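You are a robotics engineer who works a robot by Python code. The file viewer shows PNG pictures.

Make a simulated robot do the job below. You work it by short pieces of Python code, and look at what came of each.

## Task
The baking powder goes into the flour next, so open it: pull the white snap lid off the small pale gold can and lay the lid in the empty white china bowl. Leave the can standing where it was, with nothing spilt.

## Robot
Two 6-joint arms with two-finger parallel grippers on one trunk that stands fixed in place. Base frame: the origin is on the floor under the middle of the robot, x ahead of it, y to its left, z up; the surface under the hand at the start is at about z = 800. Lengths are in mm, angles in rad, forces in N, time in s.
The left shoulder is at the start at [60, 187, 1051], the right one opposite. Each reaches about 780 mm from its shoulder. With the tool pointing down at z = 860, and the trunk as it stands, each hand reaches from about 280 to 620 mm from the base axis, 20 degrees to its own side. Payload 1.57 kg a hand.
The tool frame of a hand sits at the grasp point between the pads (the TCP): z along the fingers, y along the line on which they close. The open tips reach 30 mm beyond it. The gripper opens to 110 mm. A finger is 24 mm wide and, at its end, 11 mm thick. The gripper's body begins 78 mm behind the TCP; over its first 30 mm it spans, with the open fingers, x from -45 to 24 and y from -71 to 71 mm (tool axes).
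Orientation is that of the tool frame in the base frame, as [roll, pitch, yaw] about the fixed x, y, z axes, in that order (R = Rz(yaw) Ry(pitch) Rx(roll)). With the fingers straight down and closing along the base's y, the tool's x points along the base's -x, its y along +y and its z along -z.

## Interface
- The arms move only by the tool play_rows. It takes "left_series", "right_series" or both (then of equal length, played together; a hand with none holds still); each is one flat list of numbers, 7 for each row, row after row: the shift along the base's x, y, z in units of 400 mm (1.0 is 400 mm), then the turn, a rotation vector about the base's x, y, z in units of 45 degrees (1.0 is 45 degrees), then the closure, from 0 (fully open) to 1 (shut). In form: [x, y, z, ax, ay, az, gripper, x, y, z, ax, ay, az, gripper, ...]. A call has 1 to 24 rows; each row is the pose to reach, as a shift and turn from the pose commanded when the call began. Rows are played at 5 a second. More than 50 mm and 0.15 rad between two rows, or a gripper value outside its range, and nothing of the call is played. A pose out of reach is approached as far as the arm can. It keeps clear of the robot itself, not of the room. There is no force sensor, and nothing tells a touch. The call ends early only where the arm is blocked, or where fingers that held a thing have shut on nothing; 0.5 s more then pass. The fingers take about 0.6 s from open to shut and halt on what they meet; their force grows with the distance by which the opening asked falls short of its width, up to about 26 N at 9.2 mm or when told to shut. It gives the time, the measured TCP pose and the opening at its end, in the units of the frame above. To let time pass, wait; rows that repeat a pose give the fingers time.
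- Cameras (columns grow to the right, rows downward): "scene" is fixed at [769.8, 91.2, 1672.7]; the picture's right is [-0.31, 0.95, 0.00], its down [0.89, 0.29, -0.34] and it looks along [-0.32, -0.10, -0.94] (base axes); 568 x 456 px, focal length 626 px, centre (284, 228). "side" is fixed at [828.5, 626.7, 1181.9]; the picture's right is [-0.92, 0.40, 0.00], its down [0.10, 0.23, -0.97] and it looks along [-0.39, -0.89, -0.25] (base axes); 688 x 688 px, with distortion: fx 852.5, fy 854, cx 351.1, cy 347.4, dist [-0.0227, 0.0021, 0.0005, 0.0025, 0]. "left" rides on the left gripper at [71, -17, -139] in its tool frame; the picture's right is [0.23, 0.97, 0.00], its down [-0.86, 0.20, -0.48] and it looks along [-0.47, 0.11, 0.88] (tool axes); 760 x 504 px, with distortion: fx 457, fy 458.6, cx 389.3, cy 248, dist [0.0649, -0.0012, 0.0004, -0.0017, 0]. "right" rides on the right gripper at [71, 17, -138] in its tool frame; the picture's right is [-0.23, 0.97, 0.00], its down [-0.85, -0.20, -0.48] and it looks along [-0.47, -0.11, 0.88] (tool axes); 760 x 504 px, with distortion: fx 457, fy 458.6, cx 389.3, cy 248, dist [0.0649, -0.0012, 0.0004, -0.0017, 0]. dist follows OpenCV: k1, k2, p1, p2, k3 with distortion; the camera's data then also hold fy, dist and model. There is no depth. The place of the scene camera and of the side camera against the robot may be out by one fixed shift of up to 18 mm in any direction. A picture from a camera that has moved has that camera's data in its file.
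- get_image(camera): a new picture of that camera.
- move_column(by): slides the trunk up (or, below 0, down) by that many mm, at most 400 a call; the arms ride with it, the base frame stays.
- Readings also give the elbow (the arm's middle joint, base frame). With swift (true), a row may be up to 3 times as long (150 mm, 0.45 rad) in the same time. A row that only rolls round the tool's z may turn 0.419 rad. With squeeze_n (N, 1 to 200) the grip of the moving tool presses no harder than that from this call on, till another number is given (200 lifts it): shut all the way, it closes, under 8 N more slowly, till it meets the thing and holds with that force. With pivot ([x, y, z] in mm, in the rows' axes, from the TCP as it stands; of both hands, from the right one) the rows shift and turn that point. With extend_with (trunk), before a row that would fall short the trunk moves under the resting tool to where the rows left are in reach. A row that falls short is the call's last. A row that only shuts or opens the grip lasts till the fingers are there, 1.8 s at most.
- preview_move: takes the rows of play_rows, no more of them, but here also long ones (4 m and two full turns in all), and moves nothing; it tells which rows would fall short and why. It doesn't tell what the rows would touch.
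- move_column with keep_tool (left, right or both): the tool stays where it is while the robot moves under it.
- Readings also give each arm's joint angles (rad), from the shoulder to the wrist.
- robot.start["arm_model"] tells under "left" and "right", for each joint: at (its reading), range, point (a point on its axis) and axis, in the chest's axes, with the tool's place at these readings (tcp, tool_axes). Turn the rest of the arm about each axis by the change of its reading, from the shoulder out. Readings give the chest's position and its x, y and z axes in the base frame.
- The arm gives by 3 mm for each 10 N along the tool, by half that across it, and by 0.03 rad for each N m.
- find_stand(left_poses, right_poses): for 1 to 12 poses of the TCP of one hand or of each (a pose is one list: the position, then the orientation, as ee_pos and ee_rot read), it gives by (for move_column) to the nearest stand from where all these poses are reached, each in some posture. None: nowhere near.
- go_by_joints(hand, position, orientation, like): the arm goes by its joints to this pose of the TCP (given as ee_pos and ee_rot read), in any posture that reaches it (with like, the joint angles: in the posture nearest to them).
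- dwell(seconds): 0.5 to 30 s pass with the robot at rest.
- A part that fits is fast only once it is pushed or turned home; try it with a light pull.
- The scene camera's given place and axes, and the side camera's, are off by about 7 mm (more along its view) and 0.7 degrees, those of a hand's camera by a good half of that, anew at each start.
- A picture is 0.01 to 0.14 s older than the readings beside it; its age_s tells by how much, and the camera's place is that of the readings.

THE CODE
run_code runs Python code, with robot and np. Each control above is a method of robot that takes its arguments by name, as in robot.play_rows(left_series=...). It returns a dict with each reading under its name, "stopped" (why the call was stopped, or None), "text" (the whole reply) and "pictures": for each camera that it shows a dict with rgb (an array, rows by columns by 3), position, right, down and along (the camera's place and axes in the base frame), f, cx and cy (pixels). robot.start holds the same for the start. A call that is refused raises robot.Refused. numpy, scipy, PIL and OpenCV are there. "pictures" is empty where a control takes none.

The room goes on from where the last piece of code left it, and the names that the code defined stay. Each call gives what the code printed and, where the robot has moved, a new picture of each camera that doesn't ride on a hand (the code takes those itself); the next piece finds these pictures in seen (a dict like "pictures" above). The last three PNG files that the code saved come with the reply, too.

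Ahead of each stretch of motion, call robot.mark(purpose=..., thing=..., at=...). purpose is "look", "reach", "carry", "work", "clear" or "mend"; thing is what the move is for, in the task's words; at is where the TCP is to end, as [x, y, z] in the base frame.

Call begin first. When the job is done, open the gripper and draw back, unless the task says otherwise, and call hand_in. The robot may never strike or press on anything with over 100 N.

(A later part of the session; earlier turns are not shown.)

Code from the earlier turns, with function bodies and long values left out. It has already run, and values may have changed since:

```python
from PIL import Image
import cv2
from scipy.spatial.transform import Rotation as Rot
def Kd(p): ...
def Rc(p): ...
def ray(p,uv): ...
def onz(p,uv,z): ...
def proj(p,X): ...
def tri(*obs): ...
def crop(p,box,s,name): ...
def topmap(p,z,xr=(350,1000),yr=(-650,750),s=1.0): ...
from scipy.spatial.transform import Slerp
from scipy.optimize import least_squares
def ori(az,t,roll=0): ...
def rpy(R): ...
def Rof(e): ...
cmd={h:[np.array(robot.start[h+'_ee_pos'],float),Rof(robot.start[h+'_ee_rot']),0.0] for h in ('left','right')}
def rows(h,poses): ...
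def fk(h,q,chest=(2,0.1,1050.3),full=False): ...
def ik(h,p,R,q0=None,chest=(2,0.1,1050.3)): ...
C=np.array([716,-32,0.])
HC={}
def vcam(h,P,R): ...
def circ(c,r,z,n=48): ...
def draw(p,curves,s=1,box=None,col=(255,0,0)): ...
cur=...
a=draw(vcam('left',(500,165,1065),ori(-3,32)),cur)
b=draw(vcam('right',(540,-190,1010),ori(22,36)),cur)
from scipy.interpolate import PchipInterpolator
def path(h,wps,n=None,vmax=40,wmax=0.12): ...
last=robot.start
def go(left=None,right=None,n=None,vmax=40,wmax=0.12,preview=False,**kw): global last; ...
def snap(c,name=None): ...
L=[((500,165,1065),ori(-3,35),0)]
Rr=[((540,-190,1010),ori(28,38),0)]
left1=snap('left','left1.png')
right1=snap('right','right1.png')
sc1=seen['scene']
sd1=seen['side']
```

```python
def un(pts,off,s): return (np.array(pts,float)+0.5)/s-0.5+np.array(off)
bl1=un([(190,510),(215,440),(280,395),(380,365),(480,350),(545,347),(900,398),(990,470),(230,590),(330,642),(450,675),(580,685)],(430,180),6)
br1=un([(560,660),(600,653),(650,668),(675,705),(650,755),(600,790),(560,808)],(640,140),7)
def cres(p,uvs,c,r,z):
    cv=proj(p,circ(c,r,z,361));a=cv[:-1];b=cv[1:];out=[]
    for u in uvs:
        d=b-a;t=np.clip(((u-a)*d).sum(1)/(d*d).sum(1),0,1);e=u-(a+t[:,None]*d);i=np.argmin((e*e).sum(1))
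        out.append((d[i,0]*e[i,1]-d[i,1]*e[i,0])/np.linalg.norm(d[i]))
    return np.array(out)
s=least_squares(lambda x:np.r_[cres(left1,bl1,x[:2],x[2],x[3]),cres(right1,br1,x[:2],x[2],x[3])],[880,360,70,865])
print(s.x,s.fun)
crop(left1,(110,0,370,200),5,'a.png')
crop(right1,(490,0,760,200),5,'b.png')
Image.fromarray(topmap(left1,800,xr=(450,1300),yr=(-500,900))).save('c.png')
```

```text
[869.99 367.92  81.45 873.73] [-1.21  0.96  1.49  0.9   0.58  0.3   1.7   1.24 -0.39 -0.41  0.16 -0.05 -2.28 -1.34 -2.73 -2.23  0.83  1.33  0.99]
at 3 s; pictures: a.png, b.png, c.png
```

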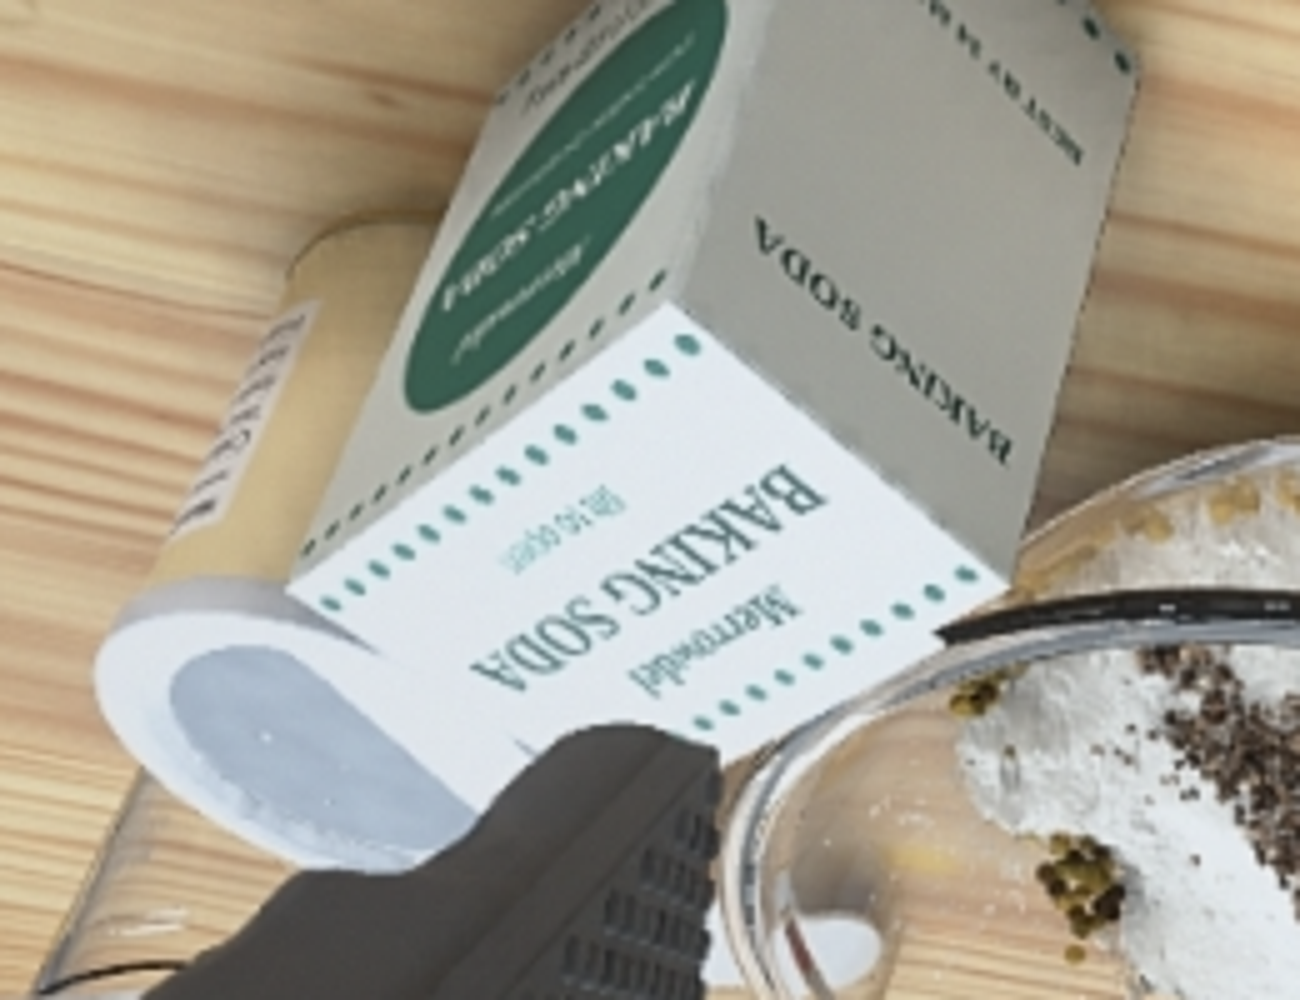

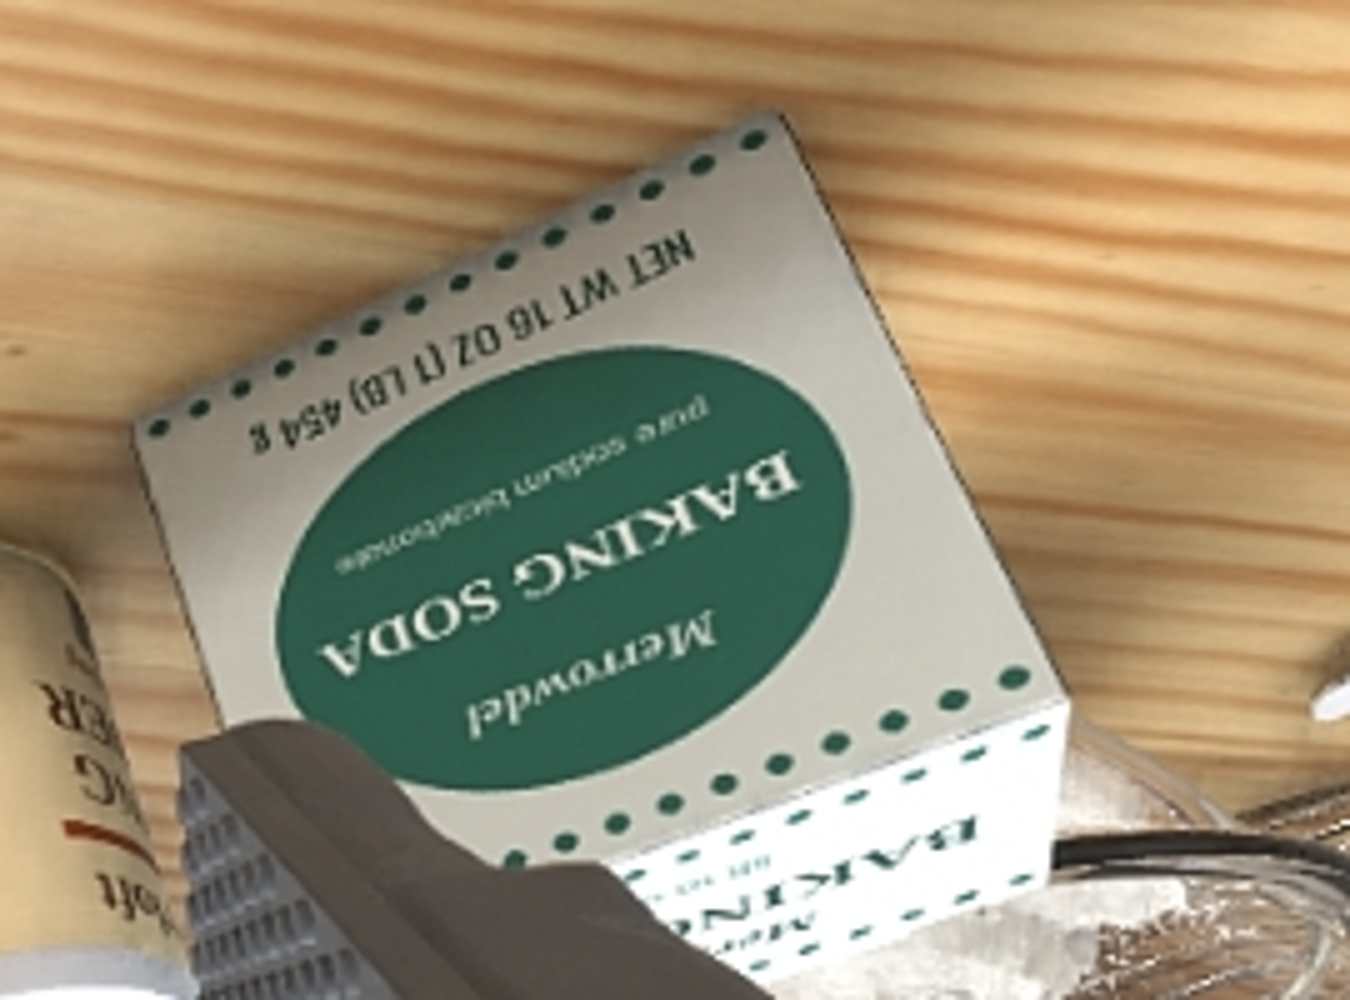

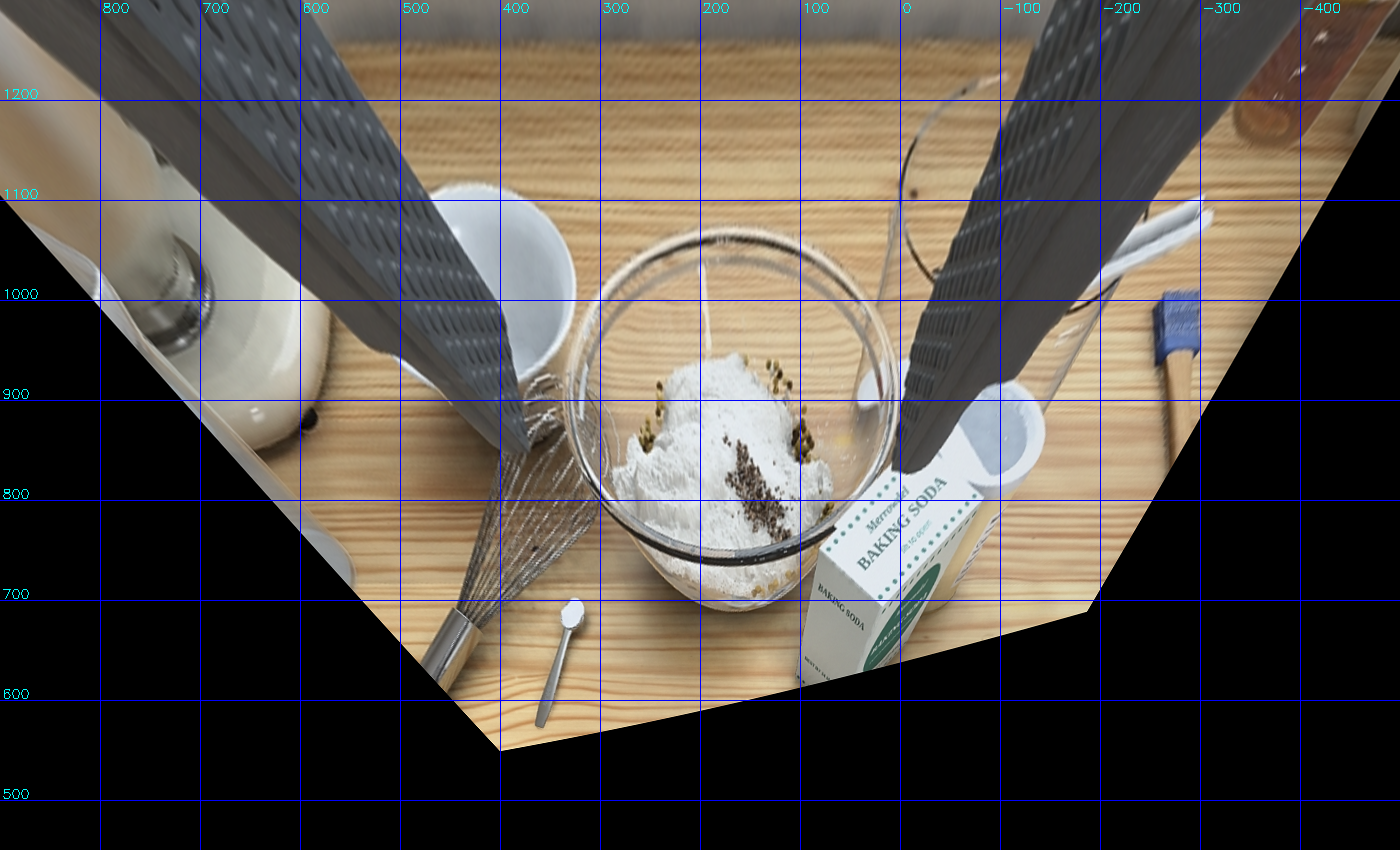

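```python
def pose(r,h): return np.array(r[h+'_ee_pos'],float),Rof(r[h+'_ee_rot'])
st1=last
def fingers(P,R,gap=110):
    out=[]
    for sg in (1,-1):
        y=sg*gap/2
        out.append(np.array([[12,y,-78],[12,y,30],[-12,y,30],[-12,y,-78]])@R.T+P)
        out.append(np.array([[12,y,30],[12,y+sg*11,30],[-12,y+sg*11,30],[-12,y,30]])@R.T+P)
    return out
F=fingers(*pose(st1,'left'))+fingers(*pose(st1,'right'))
Image.fromarray(np.hstack([draw(sc1,F,4,(0,50,200,260)),draw(sc1,F,4,(340,50,550,260))])).save('a.png')
Image.fromarray(draw(sd1,F,6,(220,170,430,350))).save('b.png')
Image.fromarray(draw(sd1,F,5,(440,160,688,390))).save('c.png')
```

```text
at 3 s; pictures: a.png, b.png, c.png
```

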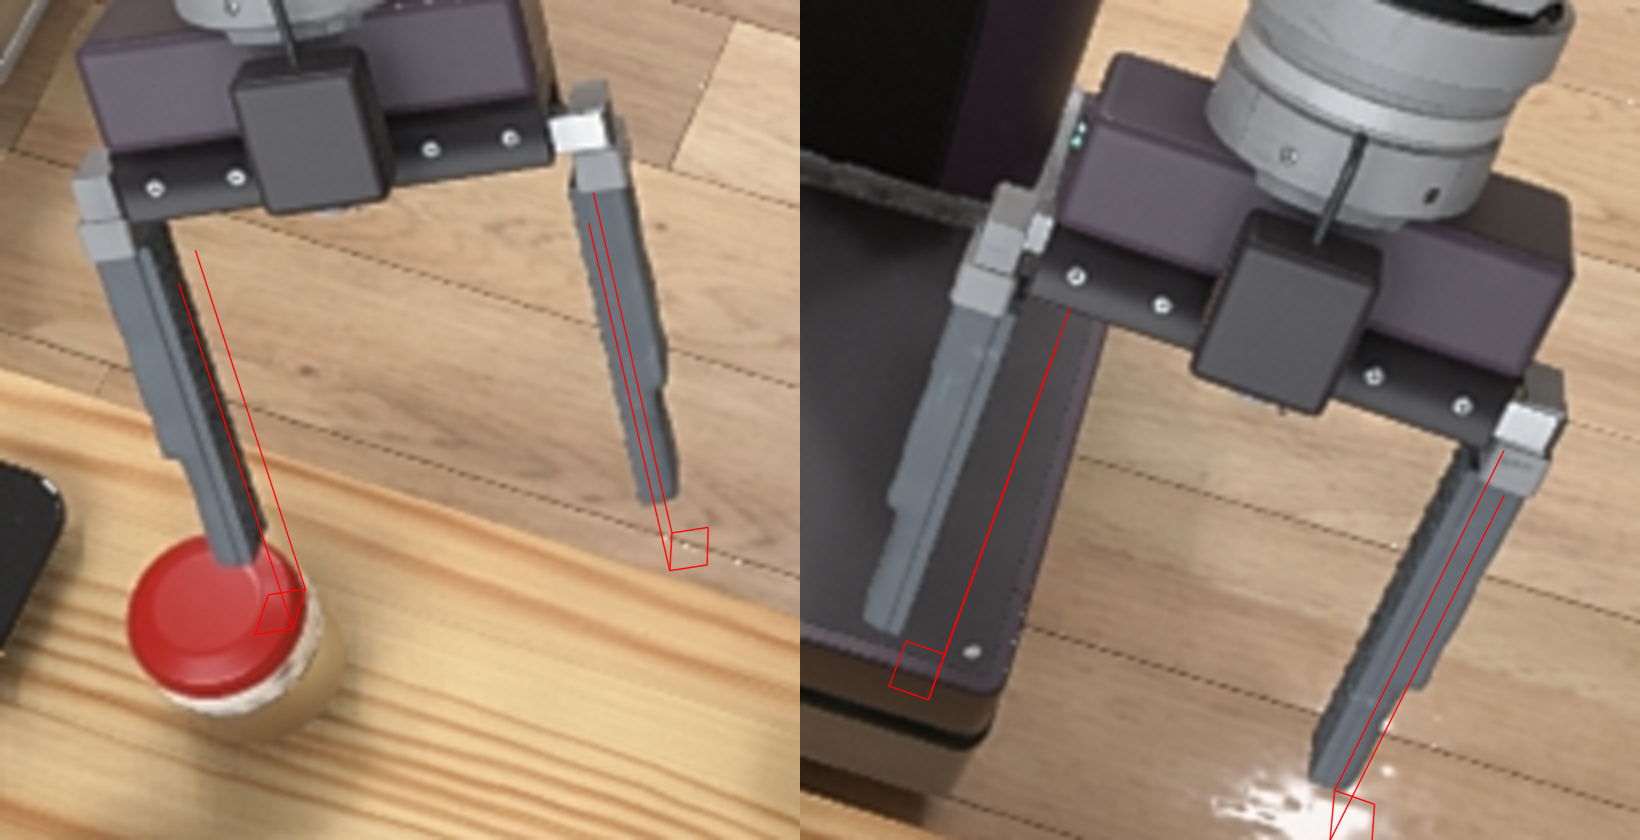

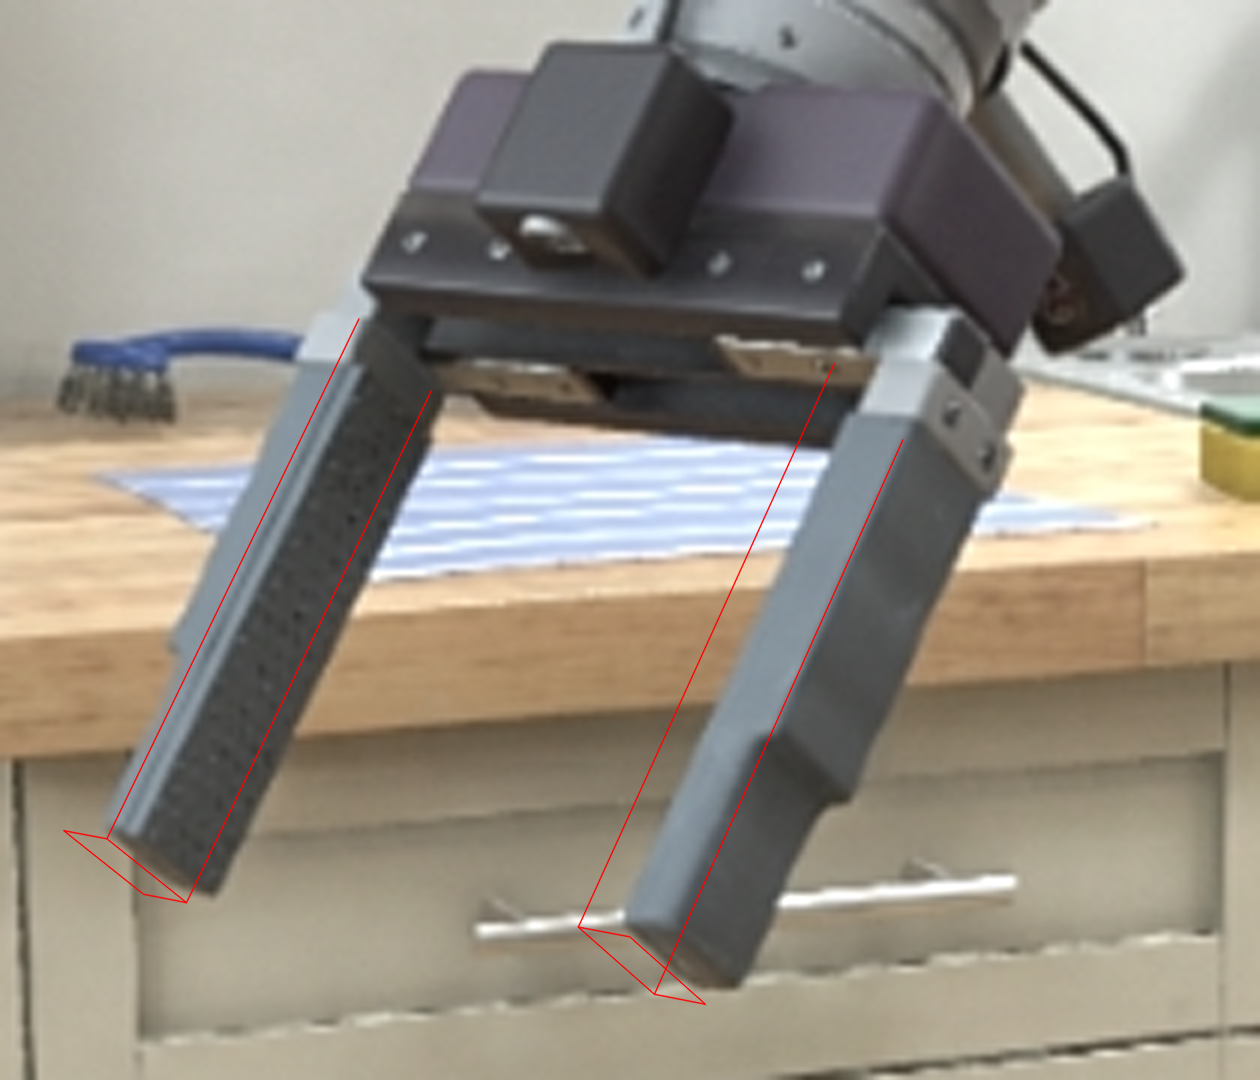

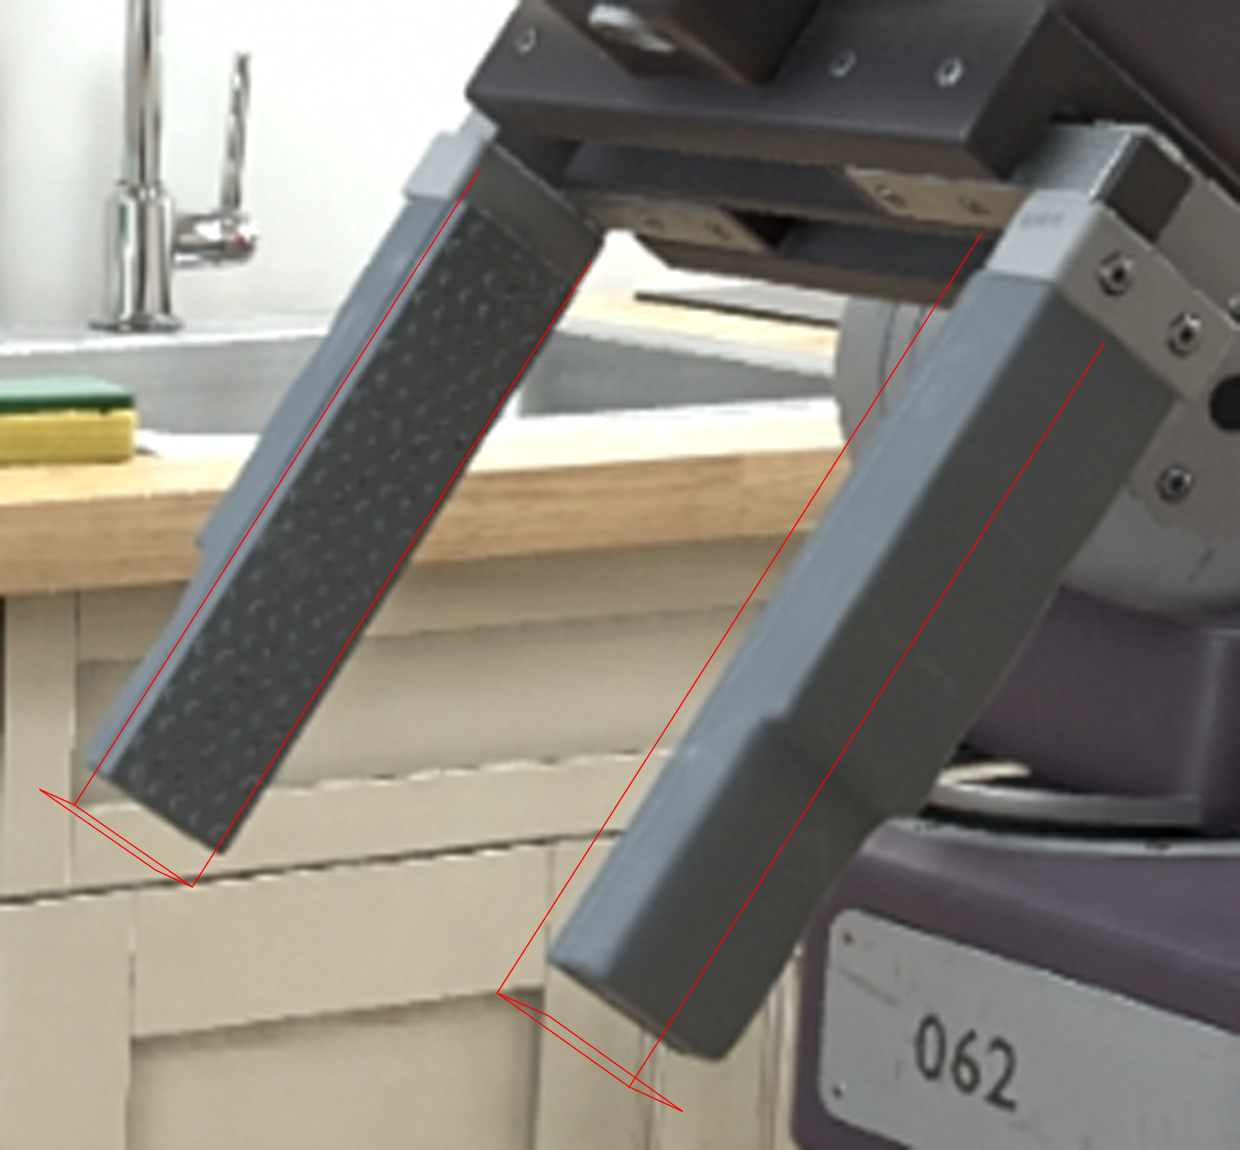

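```python
st0=robot.start
Image.fromarray(draw(left0,fingers(*pose(st0,'left')),2)).save('a.png')
Image.fromarray(draw(right0,fingers(*pose(st0,'right')),2)).save('b.png')
T=[draw(left0,[],8,(200,130,280,230)),draw(left1,[],8,(490,190,570,290)),draw(right1,[],8,(200,190,280,290)),draw(right0,[],8,(500,130,580,230))]
Image.fromarray(np.vstack([np.hstack(T[:2]),np.hstack(T[2:])])).save('c.png')
```

```text
at 3 s; pictures: a.png, b.png, c.png
```

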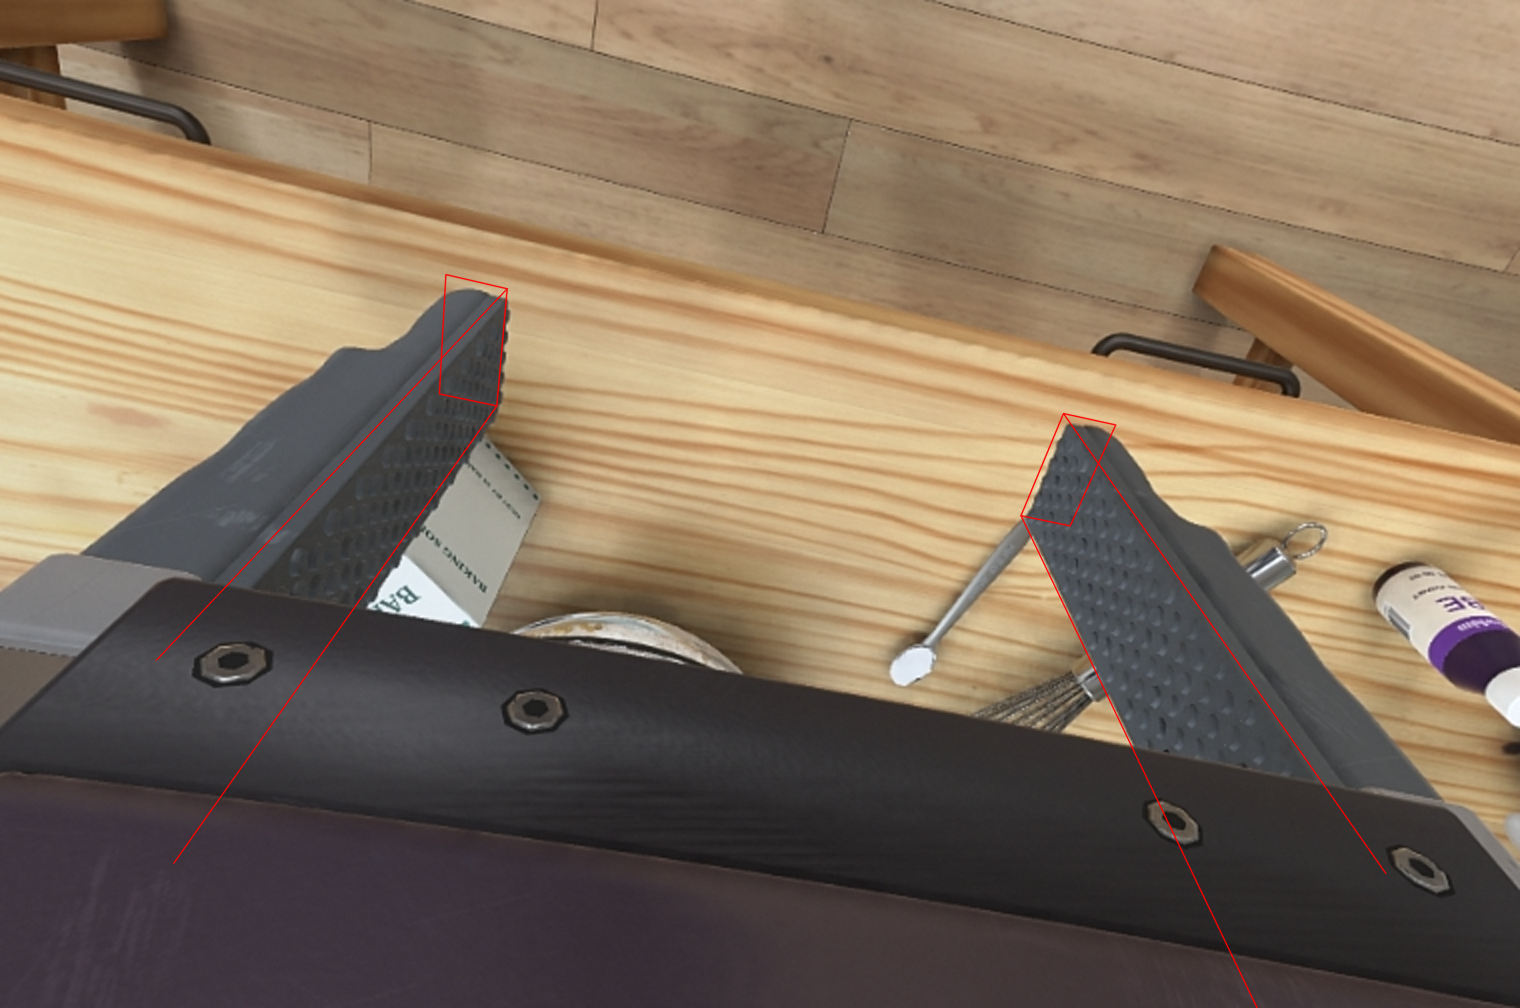

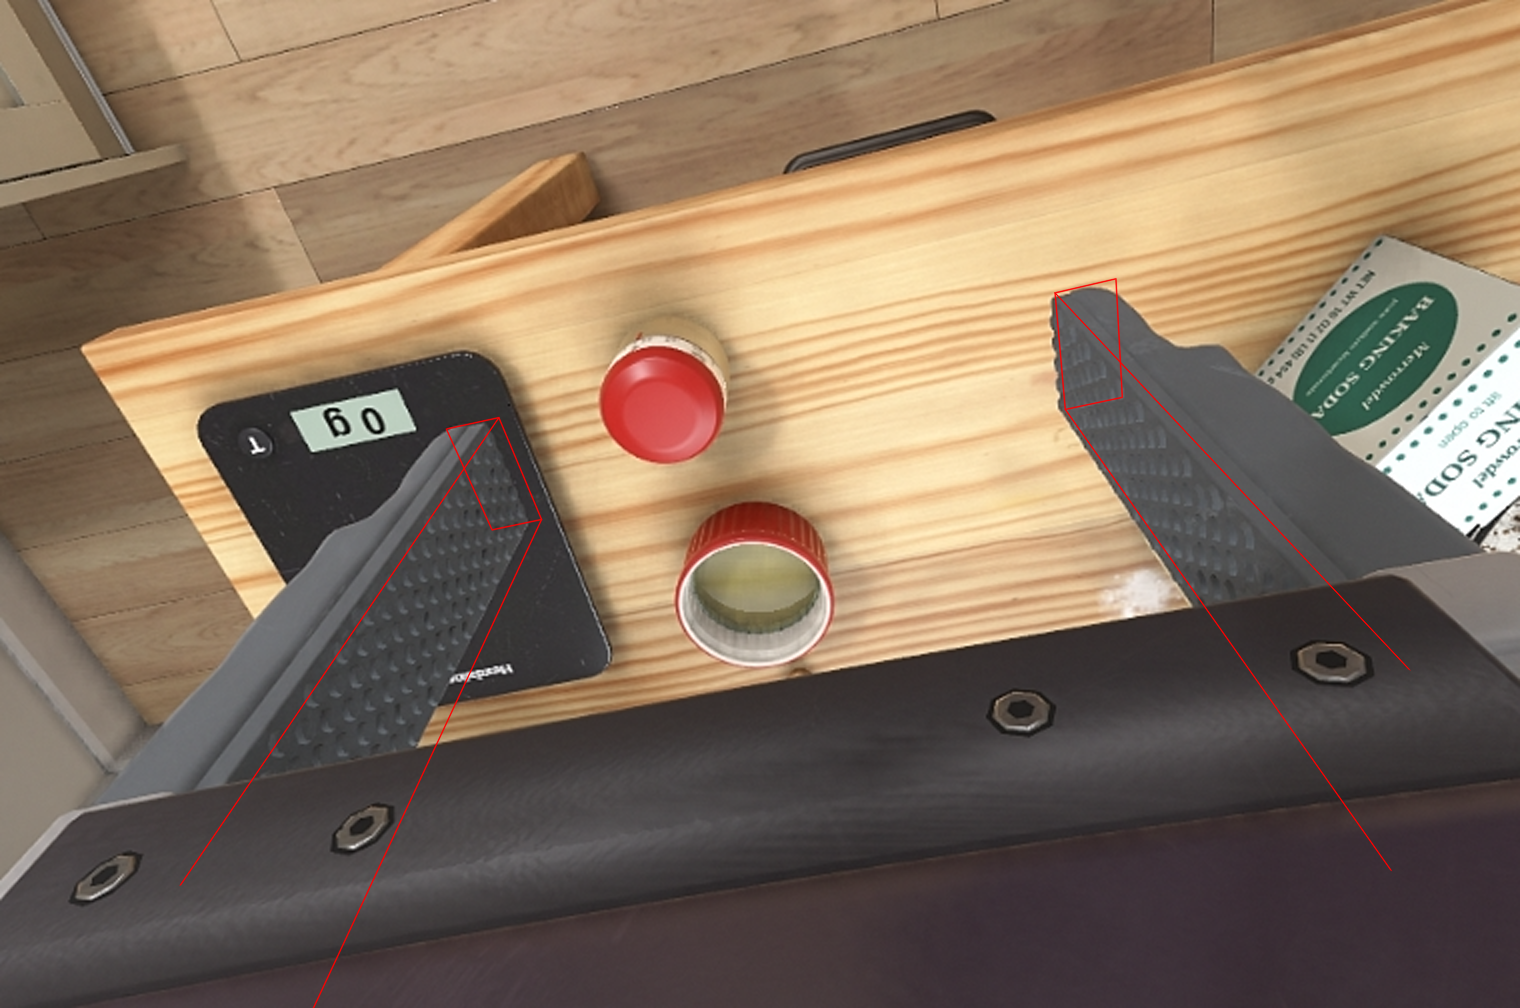

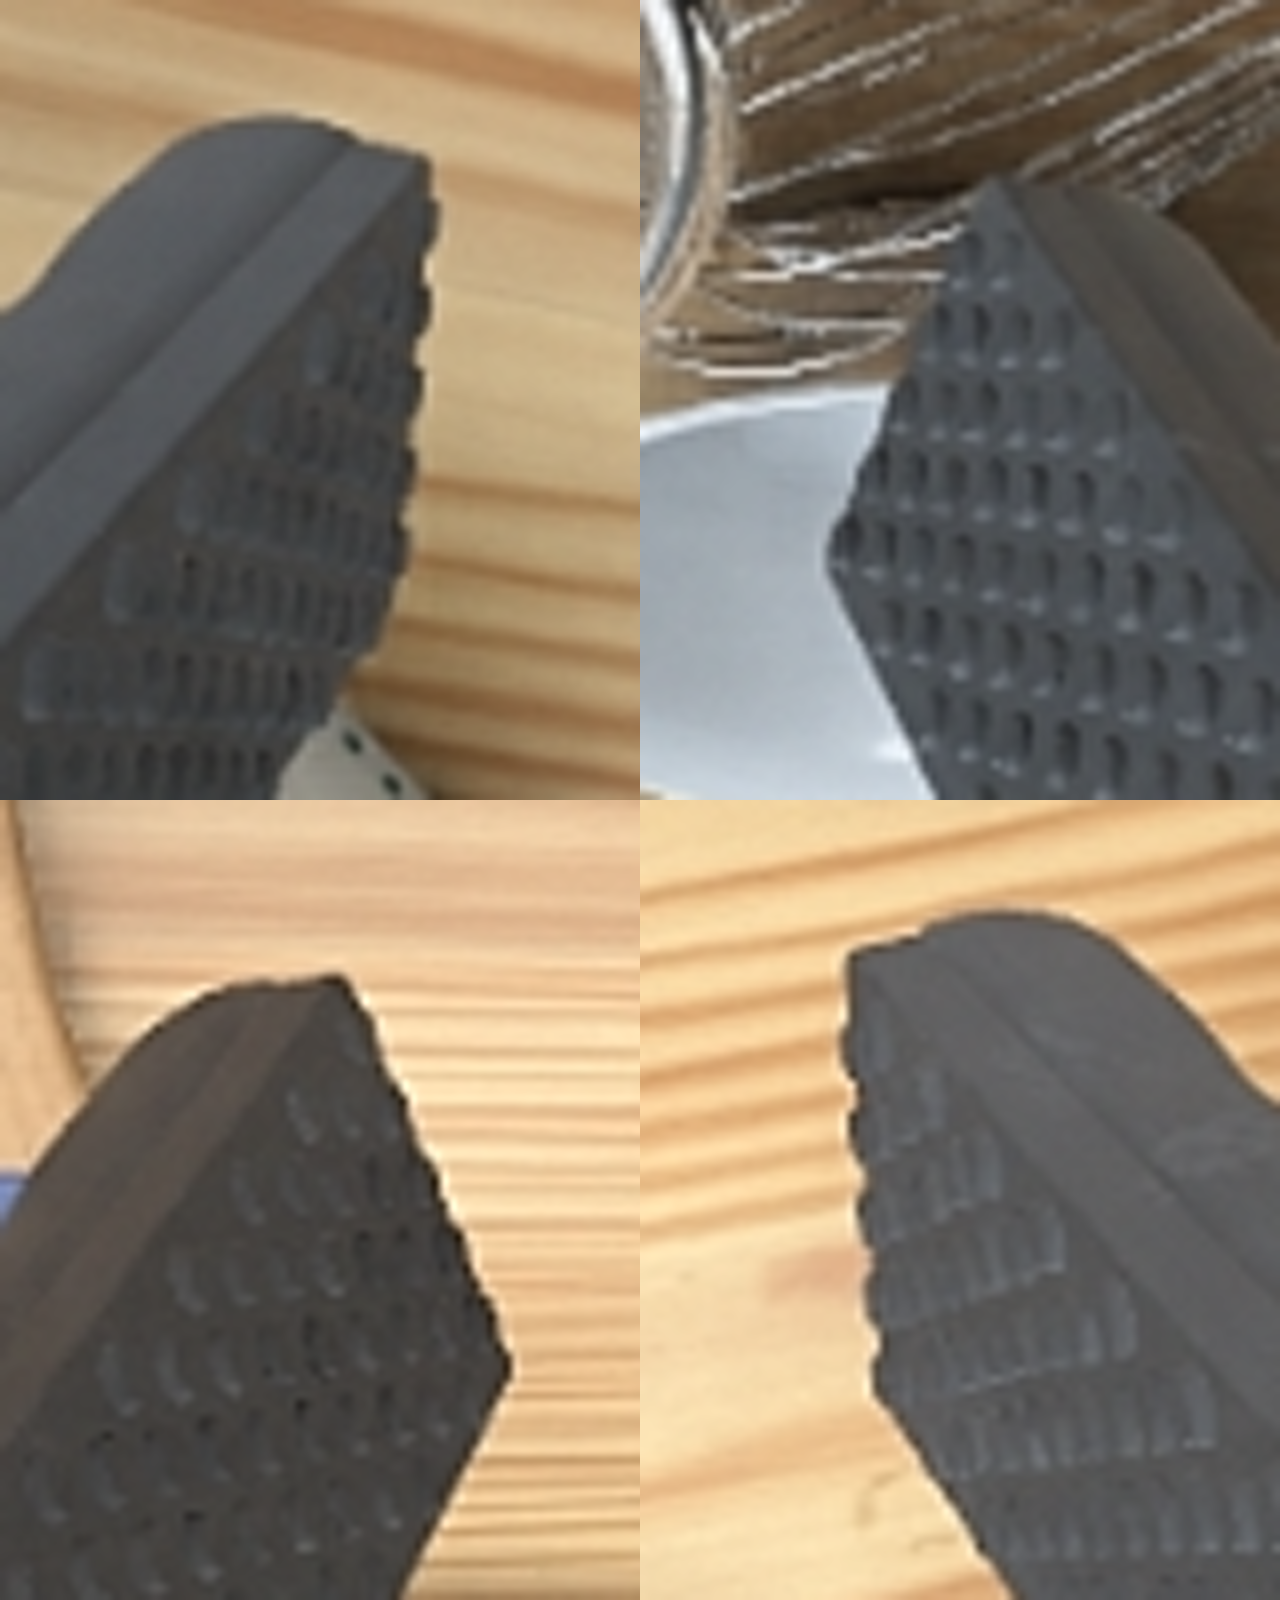

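```python
views={'sc':('scene',sc1),'sd':('side',sd1),'l0':('left',left0),'l1':('left',left1),'r0':('right',right0),'r1':('right',right1)}
U=lambda pt,off,s: un([pt],off,s)[0]
cS=lambda *p:U(p,(130,260),5); cD=lambda *p:U(p,(60,430),4); cL=lambda *p:U(p,(110,0),5); cR=lambda *p:U(p,(490,0),5); cR2=lambda *p:U(p,(400,80),6); h2=lambda *p:U(p,(0,0),2)
WP={ # name: (obs, sigma)
'A':({'sc':cS(498,298),'sd':cD(732,141),'l1':cL(285,588)},.7),
'B':({'sc':cS(858,101),'sd':cD(1197,205),'l1':cL(668,300),'r1':cR(1071,697),'l0':h2(405,556)},.7),
'C':({'sc':cS(976,308),'sd':cD(1095,332),'l1':cL(1008,586),'r1':cR(1050,884)},.7),
'D':({'sc':cS(610,507),'sd':cD(598,251)},1),
'dB':({'sc':cS(856,126),'sd':cD(1170,213),'l1':cL(688,345),'r1':cR(1036,733)},.4),
'dA':({'sc':cS(521,307),'sd':cD(738,153),'l1':cL(331,603),'r0':h2(1394,468)},.5),
'dC':({'sc':cS(953,294),'sd':cD(1084,313),'l1':cL(967,574),'r1':cR(1021,880)},.4),
'dD':({'sc':cS(614,483),'sd':cD(626,244)},.4),
'Bb':({'r1':cR(779,110),'r0':h2(1384,234)},.8),
'Cb':({'l1':cL(1141,62),'l0':h2(542,500),'sc':cS(948,386)},1),
'speck':({'l1':cL(266,737),'r1':cR2(476,822),'sd':cD(410,211),'sc':cS(313,516)},.6),
'spE':({'l1':(679,23),'sc':(508,360)},1.5),
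'spB':({'l0':h2(912,666),'l1':(562,119),'sc':(468,428)},1.2),
'flour':({'r1':(411,162),'sc':cS(178,738),'sd':cD(150,622)},2),
'timer':({'r0':h2(661,412),'sc':U((207,606),(0,50),4)},1),
'tare':({'r0':h2(256,444),'sd':(212,389)},1.5),
}
TF=[] # view, hand, state, kind, signs, uv, sigma
def scr(v,h,st,sx,pts,sig=.5):
    for k,p in zip([('o',-1),('i',-1),('i',1),('o',1)],pts):
        if p is not None: TF.append((v,h,st,k[0],(sx,k[1]),np.array(p),sig))
scr('sc','right',st1,-1,un([(155,188),(236,177),(431,149),(511,138)],(0,50),4))
scr('sc','left',st1,-1,un([(276,275),(362,304),(574,376),(662,406)],(340,50),4))
scr('sd','right',st1,-1,un([(414,241),(499,249),(720,263),(814,270)],(220,170),6),.7)
q=un([(526,39),(842,63),(950,70)],(440,160),5);scr('sd','left',st1,-1,[q[0],None,q[1],q[2]],.8)
scr('l0','left',st0,1,un([(233,663),(535,709),(1173,822),(1420,868)],(0,0),2),1.5)
scr('r0','right',st0,1,un([(106,877),(362,827),(1021,710),(1331,662)],(0,0),2),1.5)
for v,h,st,sg,uv,sig in [('sd','left',st1,(-1,-1),U((108,775),(440,160),5),1.2),('sd','left',st1,(1,-1),U((222,853),(440,160),5),1),('sd','left',st1,(-1,1),U((549,961),(440,160),5),1),
 ('sd','right',st1,(-1,-1),U((135,838),(220,170),6),1.2),('sd','right',st1,(1,-1),U((214,895),(220,170),6),1),('sd','right',st1,(-1,1),U((622,920),(220,170),6),1),
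 ('sc','right',st1,(-1,-1),U((252,566),(0,50),4),1),('sc','right',st1,(-1,1),U((641,503),(0,50),4),1),('sc','left',st1,(-1,-1),U((98,636),(340,50),4),1),('sc','left',st1,(-1,1),U((510,778),(340,50),4),1),
 ('l0','left',st0,(1,-1),U((430,158),(200,130),8),1),('l0','left',st0,(-1,-1),U((398,578),(200,130),8),1.5),('l0','left',st0,(1,1),U((352,176),(490,190),8),1),('l0','left',st0,(-1,1),U((187,565),(490,190),8),1.2),
 ('r0','right',st0,(1,-1),U((344,174),(200,190),8),1),('r0','right',st0,(-1,-1),U((513,570),(200,190),8),1.2),('r0','right',st0,(1,1),U((208,155),(500,130),8),1),('r0','right',st0,(-1,1),U((235,590),(500,130),8),1.5)]:
    TF.append((v,h,st,'p',sg,uv,sig))
CI=[('sc','top',un([(185,555),(205,475),(260,412),(350,383),(200,630)],(130,260),5)),('sc','sk',un([(521,545),(495,645),(430,707),(350,727)],(130,260),5)),
('sd','top',un([(230,200),(310,167),(420,154),(520,165),(580,190),(240,303),(350,321),(470,305),(560,272)],(60,430),4)),('sd','sk',un([(230,330),(300,349),(380,352),(470,338),(560,305)],(60,430),4)),
('r1','top',un([(300,828),(400,762),(520,718),(650,702),(740,715),(300,925),(400,958),(520,950),(660,905),(760,840),(271,880)],(400,80),6)),('r1','sk',un([(300,772),(400,712),(520,670),(650,655),(740,672)],(400,80),6)),('r1','bot',un([(200,285),(280,218),(380,172),(480,158),(580,178)],(400,80),6)),
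('l1','top',un([(95,675),(125,745),(200,810),(280,860),(130,622),(200,610),(280,622)],(110,0),5)),('l1','sk',un([(150,585),(220,577)],(110,0),5)),('l1','bot',un([(300,250),(360,214),(430,207)],(110,0),5)),
('l1','bowl',bl1),('r1','bowl',br1)]
cams=['scene','side','left','right']
def corr(p,d):
    R=Rc(p);q=dict(p);q['position']=np.array(p['position'])+R.T@d[:3]
    R2=Rot.from_rotvec(np.radians(d[3:])).as_matrix()@R;q['right'],q['down'],q['along']=R2;return q
def solve():
    global CAL,G,PT,TOOL
    names=list(WP);X0=[tri(*[(views[v][1],uv) for v,uv in WP[n][0].items()])[0] for n in names]
    x0=np.r_[np.zeros(24),[11,55.3,29,21,44,24,-87],[720,-28,40,893,886,38,800],[870,368,81,873],np.ravel(X0)]
    def f(x,rep=False):
        D={c:x[6*i:6*i+6] for i,c in enumerate(cams)};V={k:corr(p,D[c]) for k,(c,p) in views.items()}
        t=x[24:31];g=x[31:42];X=x[42:].reshape(-1,3);r=[]
        for c in cams: r+=list(D[c]/([12,12,14,.6,.6,.6] if c in cams[:2] else [2.5,2.5,3,.35,.35,.35]))
        r+=list((t-x0[24:31])/[1,.7,1.5,10,10,10,10]);r.append((g[6]-800)/8)
        for n,P in zip(names,X):
            for v,uv in WP[n][0].items():
                e=proj(V[v],P)[0]-uv;r+=list(e/WP[n][1])
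                if rep and np.abs(e).max()>2*WP[n][1]: print(n,v,e)
        for v,h,st,k,sg,uv,sig in TF:
            P,R=pose(st,h);l={'p':(t[0],t[1],t[2]),'o':(t[3],t[4],t[6]),'i':(t[3],t[5],t[6])}[k]
            e=proj(V[v],P+R@(np.array(l)*[sg[0],sg[1],1]))[0]-uv;r+=list(e/sig)
            if rep and np.abs(e).max()>2*sig: print(v,h,k,sg,e)
        for v,k,uvs in CI:
            a={'top':(g[:2],g[2]-.3,g[3]),'sk':(g[:2],g[2],g[4]),'bot':(g[:2],g[5],g[6]),'bowl':(g[7:9],g[9],g[10])}[k]
            e=cres(V[v],uvs,*a);r+=list(e/.8)
            if rep: print(v,k,e)
        return np.array(r)
    s=least_squares(f,x0,loss='soft_l1',f_scale=1.5,x_scale='jac',max_nfev=40);f(s.x,True)
    sd=np.sqrt(np.diag(np.linalg.inv(s.jac.T@s.jac)))
    CAL={c:s.x[6*i:6*i+6] for i,c in enumerate(cams)};TOOL=s.x[24:31];G=s.x[31:42];PT=dict(zip(names,s.x[42:].reshape(-1,3)))
    print(CAL,'\ntool',TOOL,'\nG',G,'\nsd',sd[31:42],'\n',PT,s.cost)
solve()
```

```text
B l0 [-11.49 -12.74]
dA sc [ 1.05 -0.13]
dA sd [ 1.13 -0.12]
dA r0 [-13.39  13.63]
sc top [-0.2   0.29  0.63  0.3  -0.29]
sc sk [-0.04  0.24  0.28 -0.04]
sd top [1.37 1.67 0.93 0.05 0.02 0.19 0.67 0.25 0.76]
sd sk [-0.33 -0.22 -0.03 -0.21  0.3 ]
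r1 top [ 0.06 -0.23  0.08 -0.14 -0.61 -1.1  -0.08  0.1  -0.32 -0.92  0.12]
r1 sk [ 0.41 -0.09  0.19  0.26 -0.18]
r1 bot [ 0.36 -0.24  0.06 -0.13 -0.17]
l1 top [-0.96 -0.58 -0.57  0.56 -0.04  0.01 -0.44]
l1 sk [ 0.14 -0.15]
l1 bot [ 0.1  -0.5   0.59]
l1 bowl [-1.64  0.32  0.91  0.37  0.07 -0.23  0.61 -0.47 -0.12  0.09  0.72  0.47]
r1 bowl [-0.47  0.77 -0.01 -0.95  0.6   0.61  0.06]
{'scene': array([-0.1 , 13.4 ,  7.65,  0.37, -0.66,  0.31]), 'side': array([-0.96,  8.71,  4.05, -0.42,  0.39, -0.25]), 'left': array([-0.45, -3.1 ,  0.14,  0.44,  0.19, -0.13]), 'right': array([ 3.07, -1.17,  2.41, -0.04,  0.45,  0.15])} 
tool [ 11.26  55.69  30.99  23.11  45.96  25.24 -85.25] 
G [722.51 -19.97  40.15 897.39 890.42  37.97 800.77 886.04 372.59  85.1  867.28] 
sd [0.73 0.45 0.22 0.84 0.87 0.71 1.22 3.29 2.07 0.99 1.82] 
 {'A': array([656.23,  -5.49, 911.32]), 'B': array([583.07,  63.13, 911.52]), 'C': array([622.13, 105.04, 911.52]), 'D': array([694.74,  36.5 , 911.43]), 'dB': array([589.38,  64.28, 911.84]), 'dA': array([656.28,   1.8 , 911.96]), 'dC': array([621.39,  98.7 , 911.76]), 'dD': array([689.13,  35.58, 911.49]), 'Bb': array([581.25,  59.98, 804.07]), 'Cb': array([622.66, 104.29, 801.09]), 'speck': array([717.76, -31.72, 896.87]), 'spE': array([573.43, 358.17, 804.52]), 'spB': array([677.84, 322.03, 810.81]), 'flour': array([773.89, -60.75, 801.04]), 'timer': array([ 569.62, -299.51,  857.61]), 'tare': array([ 554.55, -524.77,  818.89])} 169.5343900854994
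at 3 s; pictures: none, as the robot has not moved
```

```python
del WP['B'][0]['l0'];del WP['dA'][0]['r0']
solve()
def cv_(k): return corr(views[k][1],CAL[views[k][0]])
V={k:cv_(k) for k in views}
fb=[('sc',un([(533,900),(548,770),(600,640),(700,520),(830,440),(960,403),(1080,398)],(130,260),5)),('sc',np.array([(400,361),(428,392),(442,430)])),
('sd',un([(100,440),(300,390),(600,365),(900,400),(1100,480),(1220,600),(1258,760)],(60,430),4)),('l1',np.array([(254,178),(280,222),(330,248),(400,260),(470,247),(502,205)]))]
s=least_squares(lambda x:np.concatenate([cres(V[v],u,x[:2],x[2],x[3]) for v,u in fb]),[745,168,122,908]);print(s.x,s.fun);FB=s.x
cur=[circ(FB,FB[2],FB[3],120),circ(G,G[2],G[3]),circ(G,G[5],G[6]),circ(G[7:9],G[9],G[10])]
Image.fromarray(draw(V['l1'],cur,3,(230,60,700,320))).save('a.png')
Image.fromarray(draw(V['sd'],cur,3,(0,400,400,688))).save('b.png')
Image.fromarray(draw(V['sc'],cur,3,(40,260,568,456))).save('c.png')
```

```text
sc top [-0.1   0.36  0.66  0.28 -0.18]
sc sk [-0.12  0.19  0.28  0.  ]
sd top [1.43 1.71 0.97 0.09 0.   0.3  0.72 0.23 0.68]
sd sk [-0.21 -0.15 -0.01 -0.24  0.21]
r1 top [-0.07 -0.32  0.04 -0.11 -0.51 -1.23 -0.19 -0.   -0.41 -0.95 -0.04]
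r1 sk [ 0.29 -0.18  0.15  0.29 -0.07]
r1 bot [ 0.22 -0.26  0.08 -0.11 -0.25]
l1 top [-0.78 -0.49 -0.57  0.49  0.01 -0.02 -0.49]
l1 sk [ 0.2  -0.17]
l1 bot [ 0.11 -0.39  0.69]
l1 bowl [-1.44  0.41  0.9   0.31 -0.03 -0.33  0.61 -0.37 -0.06  0.04  0.61  0.33]
r1 bowl [-0.53  0.73 -0.   -0.9   0.6   0.58  0.02]
{'scene': array([ 0.72, 12.36,  6.46,  0.37, -0.59,  0.31]), 'side': array([-0.72,  8.44,  2.91, -0.46,  0.36, -0.19]), 'left': array([-0.54, -2.24, -1.11,  0.28,  0.16, -0.03]), 'right': array([ 3.04, -0.41,  1.22, -0.13,  0.45,  0.25])} 
tool [ 11.31  55.81  30.04  23.05  46.01  25.26 -86.53] 
G [721.92 -20.24  40.2  897.62 890.63  38.42 801.11 884.85 372.88  84.98 866.55] 
sd [0.71 0.44 0.22 0.81 0.84 0.7  1.2  3.24 2.04 0.96 1.81] 
 {'A': array([655.59,  -5.88, 911.63]), 'B': array([581.92,  62.42, 911.89]), 'C': array([621.3 , 104.86, 911.73]), 'D': array([694.19,  36.24, 911.69]), 'dB': array([588.49,  63.98, 912.17]), 'dA': array([656.29,   0.62, 911.86]), 'dC': array([620.56,  98.49, 912.01]), 'dD': array([688.57,  35.32, 911.75]), 'Bb': array([581.23,  61.46, 802.45]), 'Cb': array([622.04, 103.91, 800.75]), 'speck': array([717.17, -32.05, 897.1 ]), 'spE': array([572.39, 358.55, 803.67]), 'spB': array([677.14, 322.37, 810.12]), 'flour': array([773.41, -61.12, 801.05]), 'timer': array([ 569.14, -299.59,  858.99]), 'tare': array([ 554.2 , -524.77,  819.93])} 37.90242335914091
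[749.1  163.01 121.04 896.99] [-0.48  0.85  1.51  0.97 -0.29 -0.9  -0.78 -0.94 -0.39 -0.83  0.04 -0.11 -0.49  0.18  0.94  0.09  0.85 -2.11  0.83  0.43 -0.15 -0.03  0.31]
at 3 s; pictures: a.png, b.png, c.png
```

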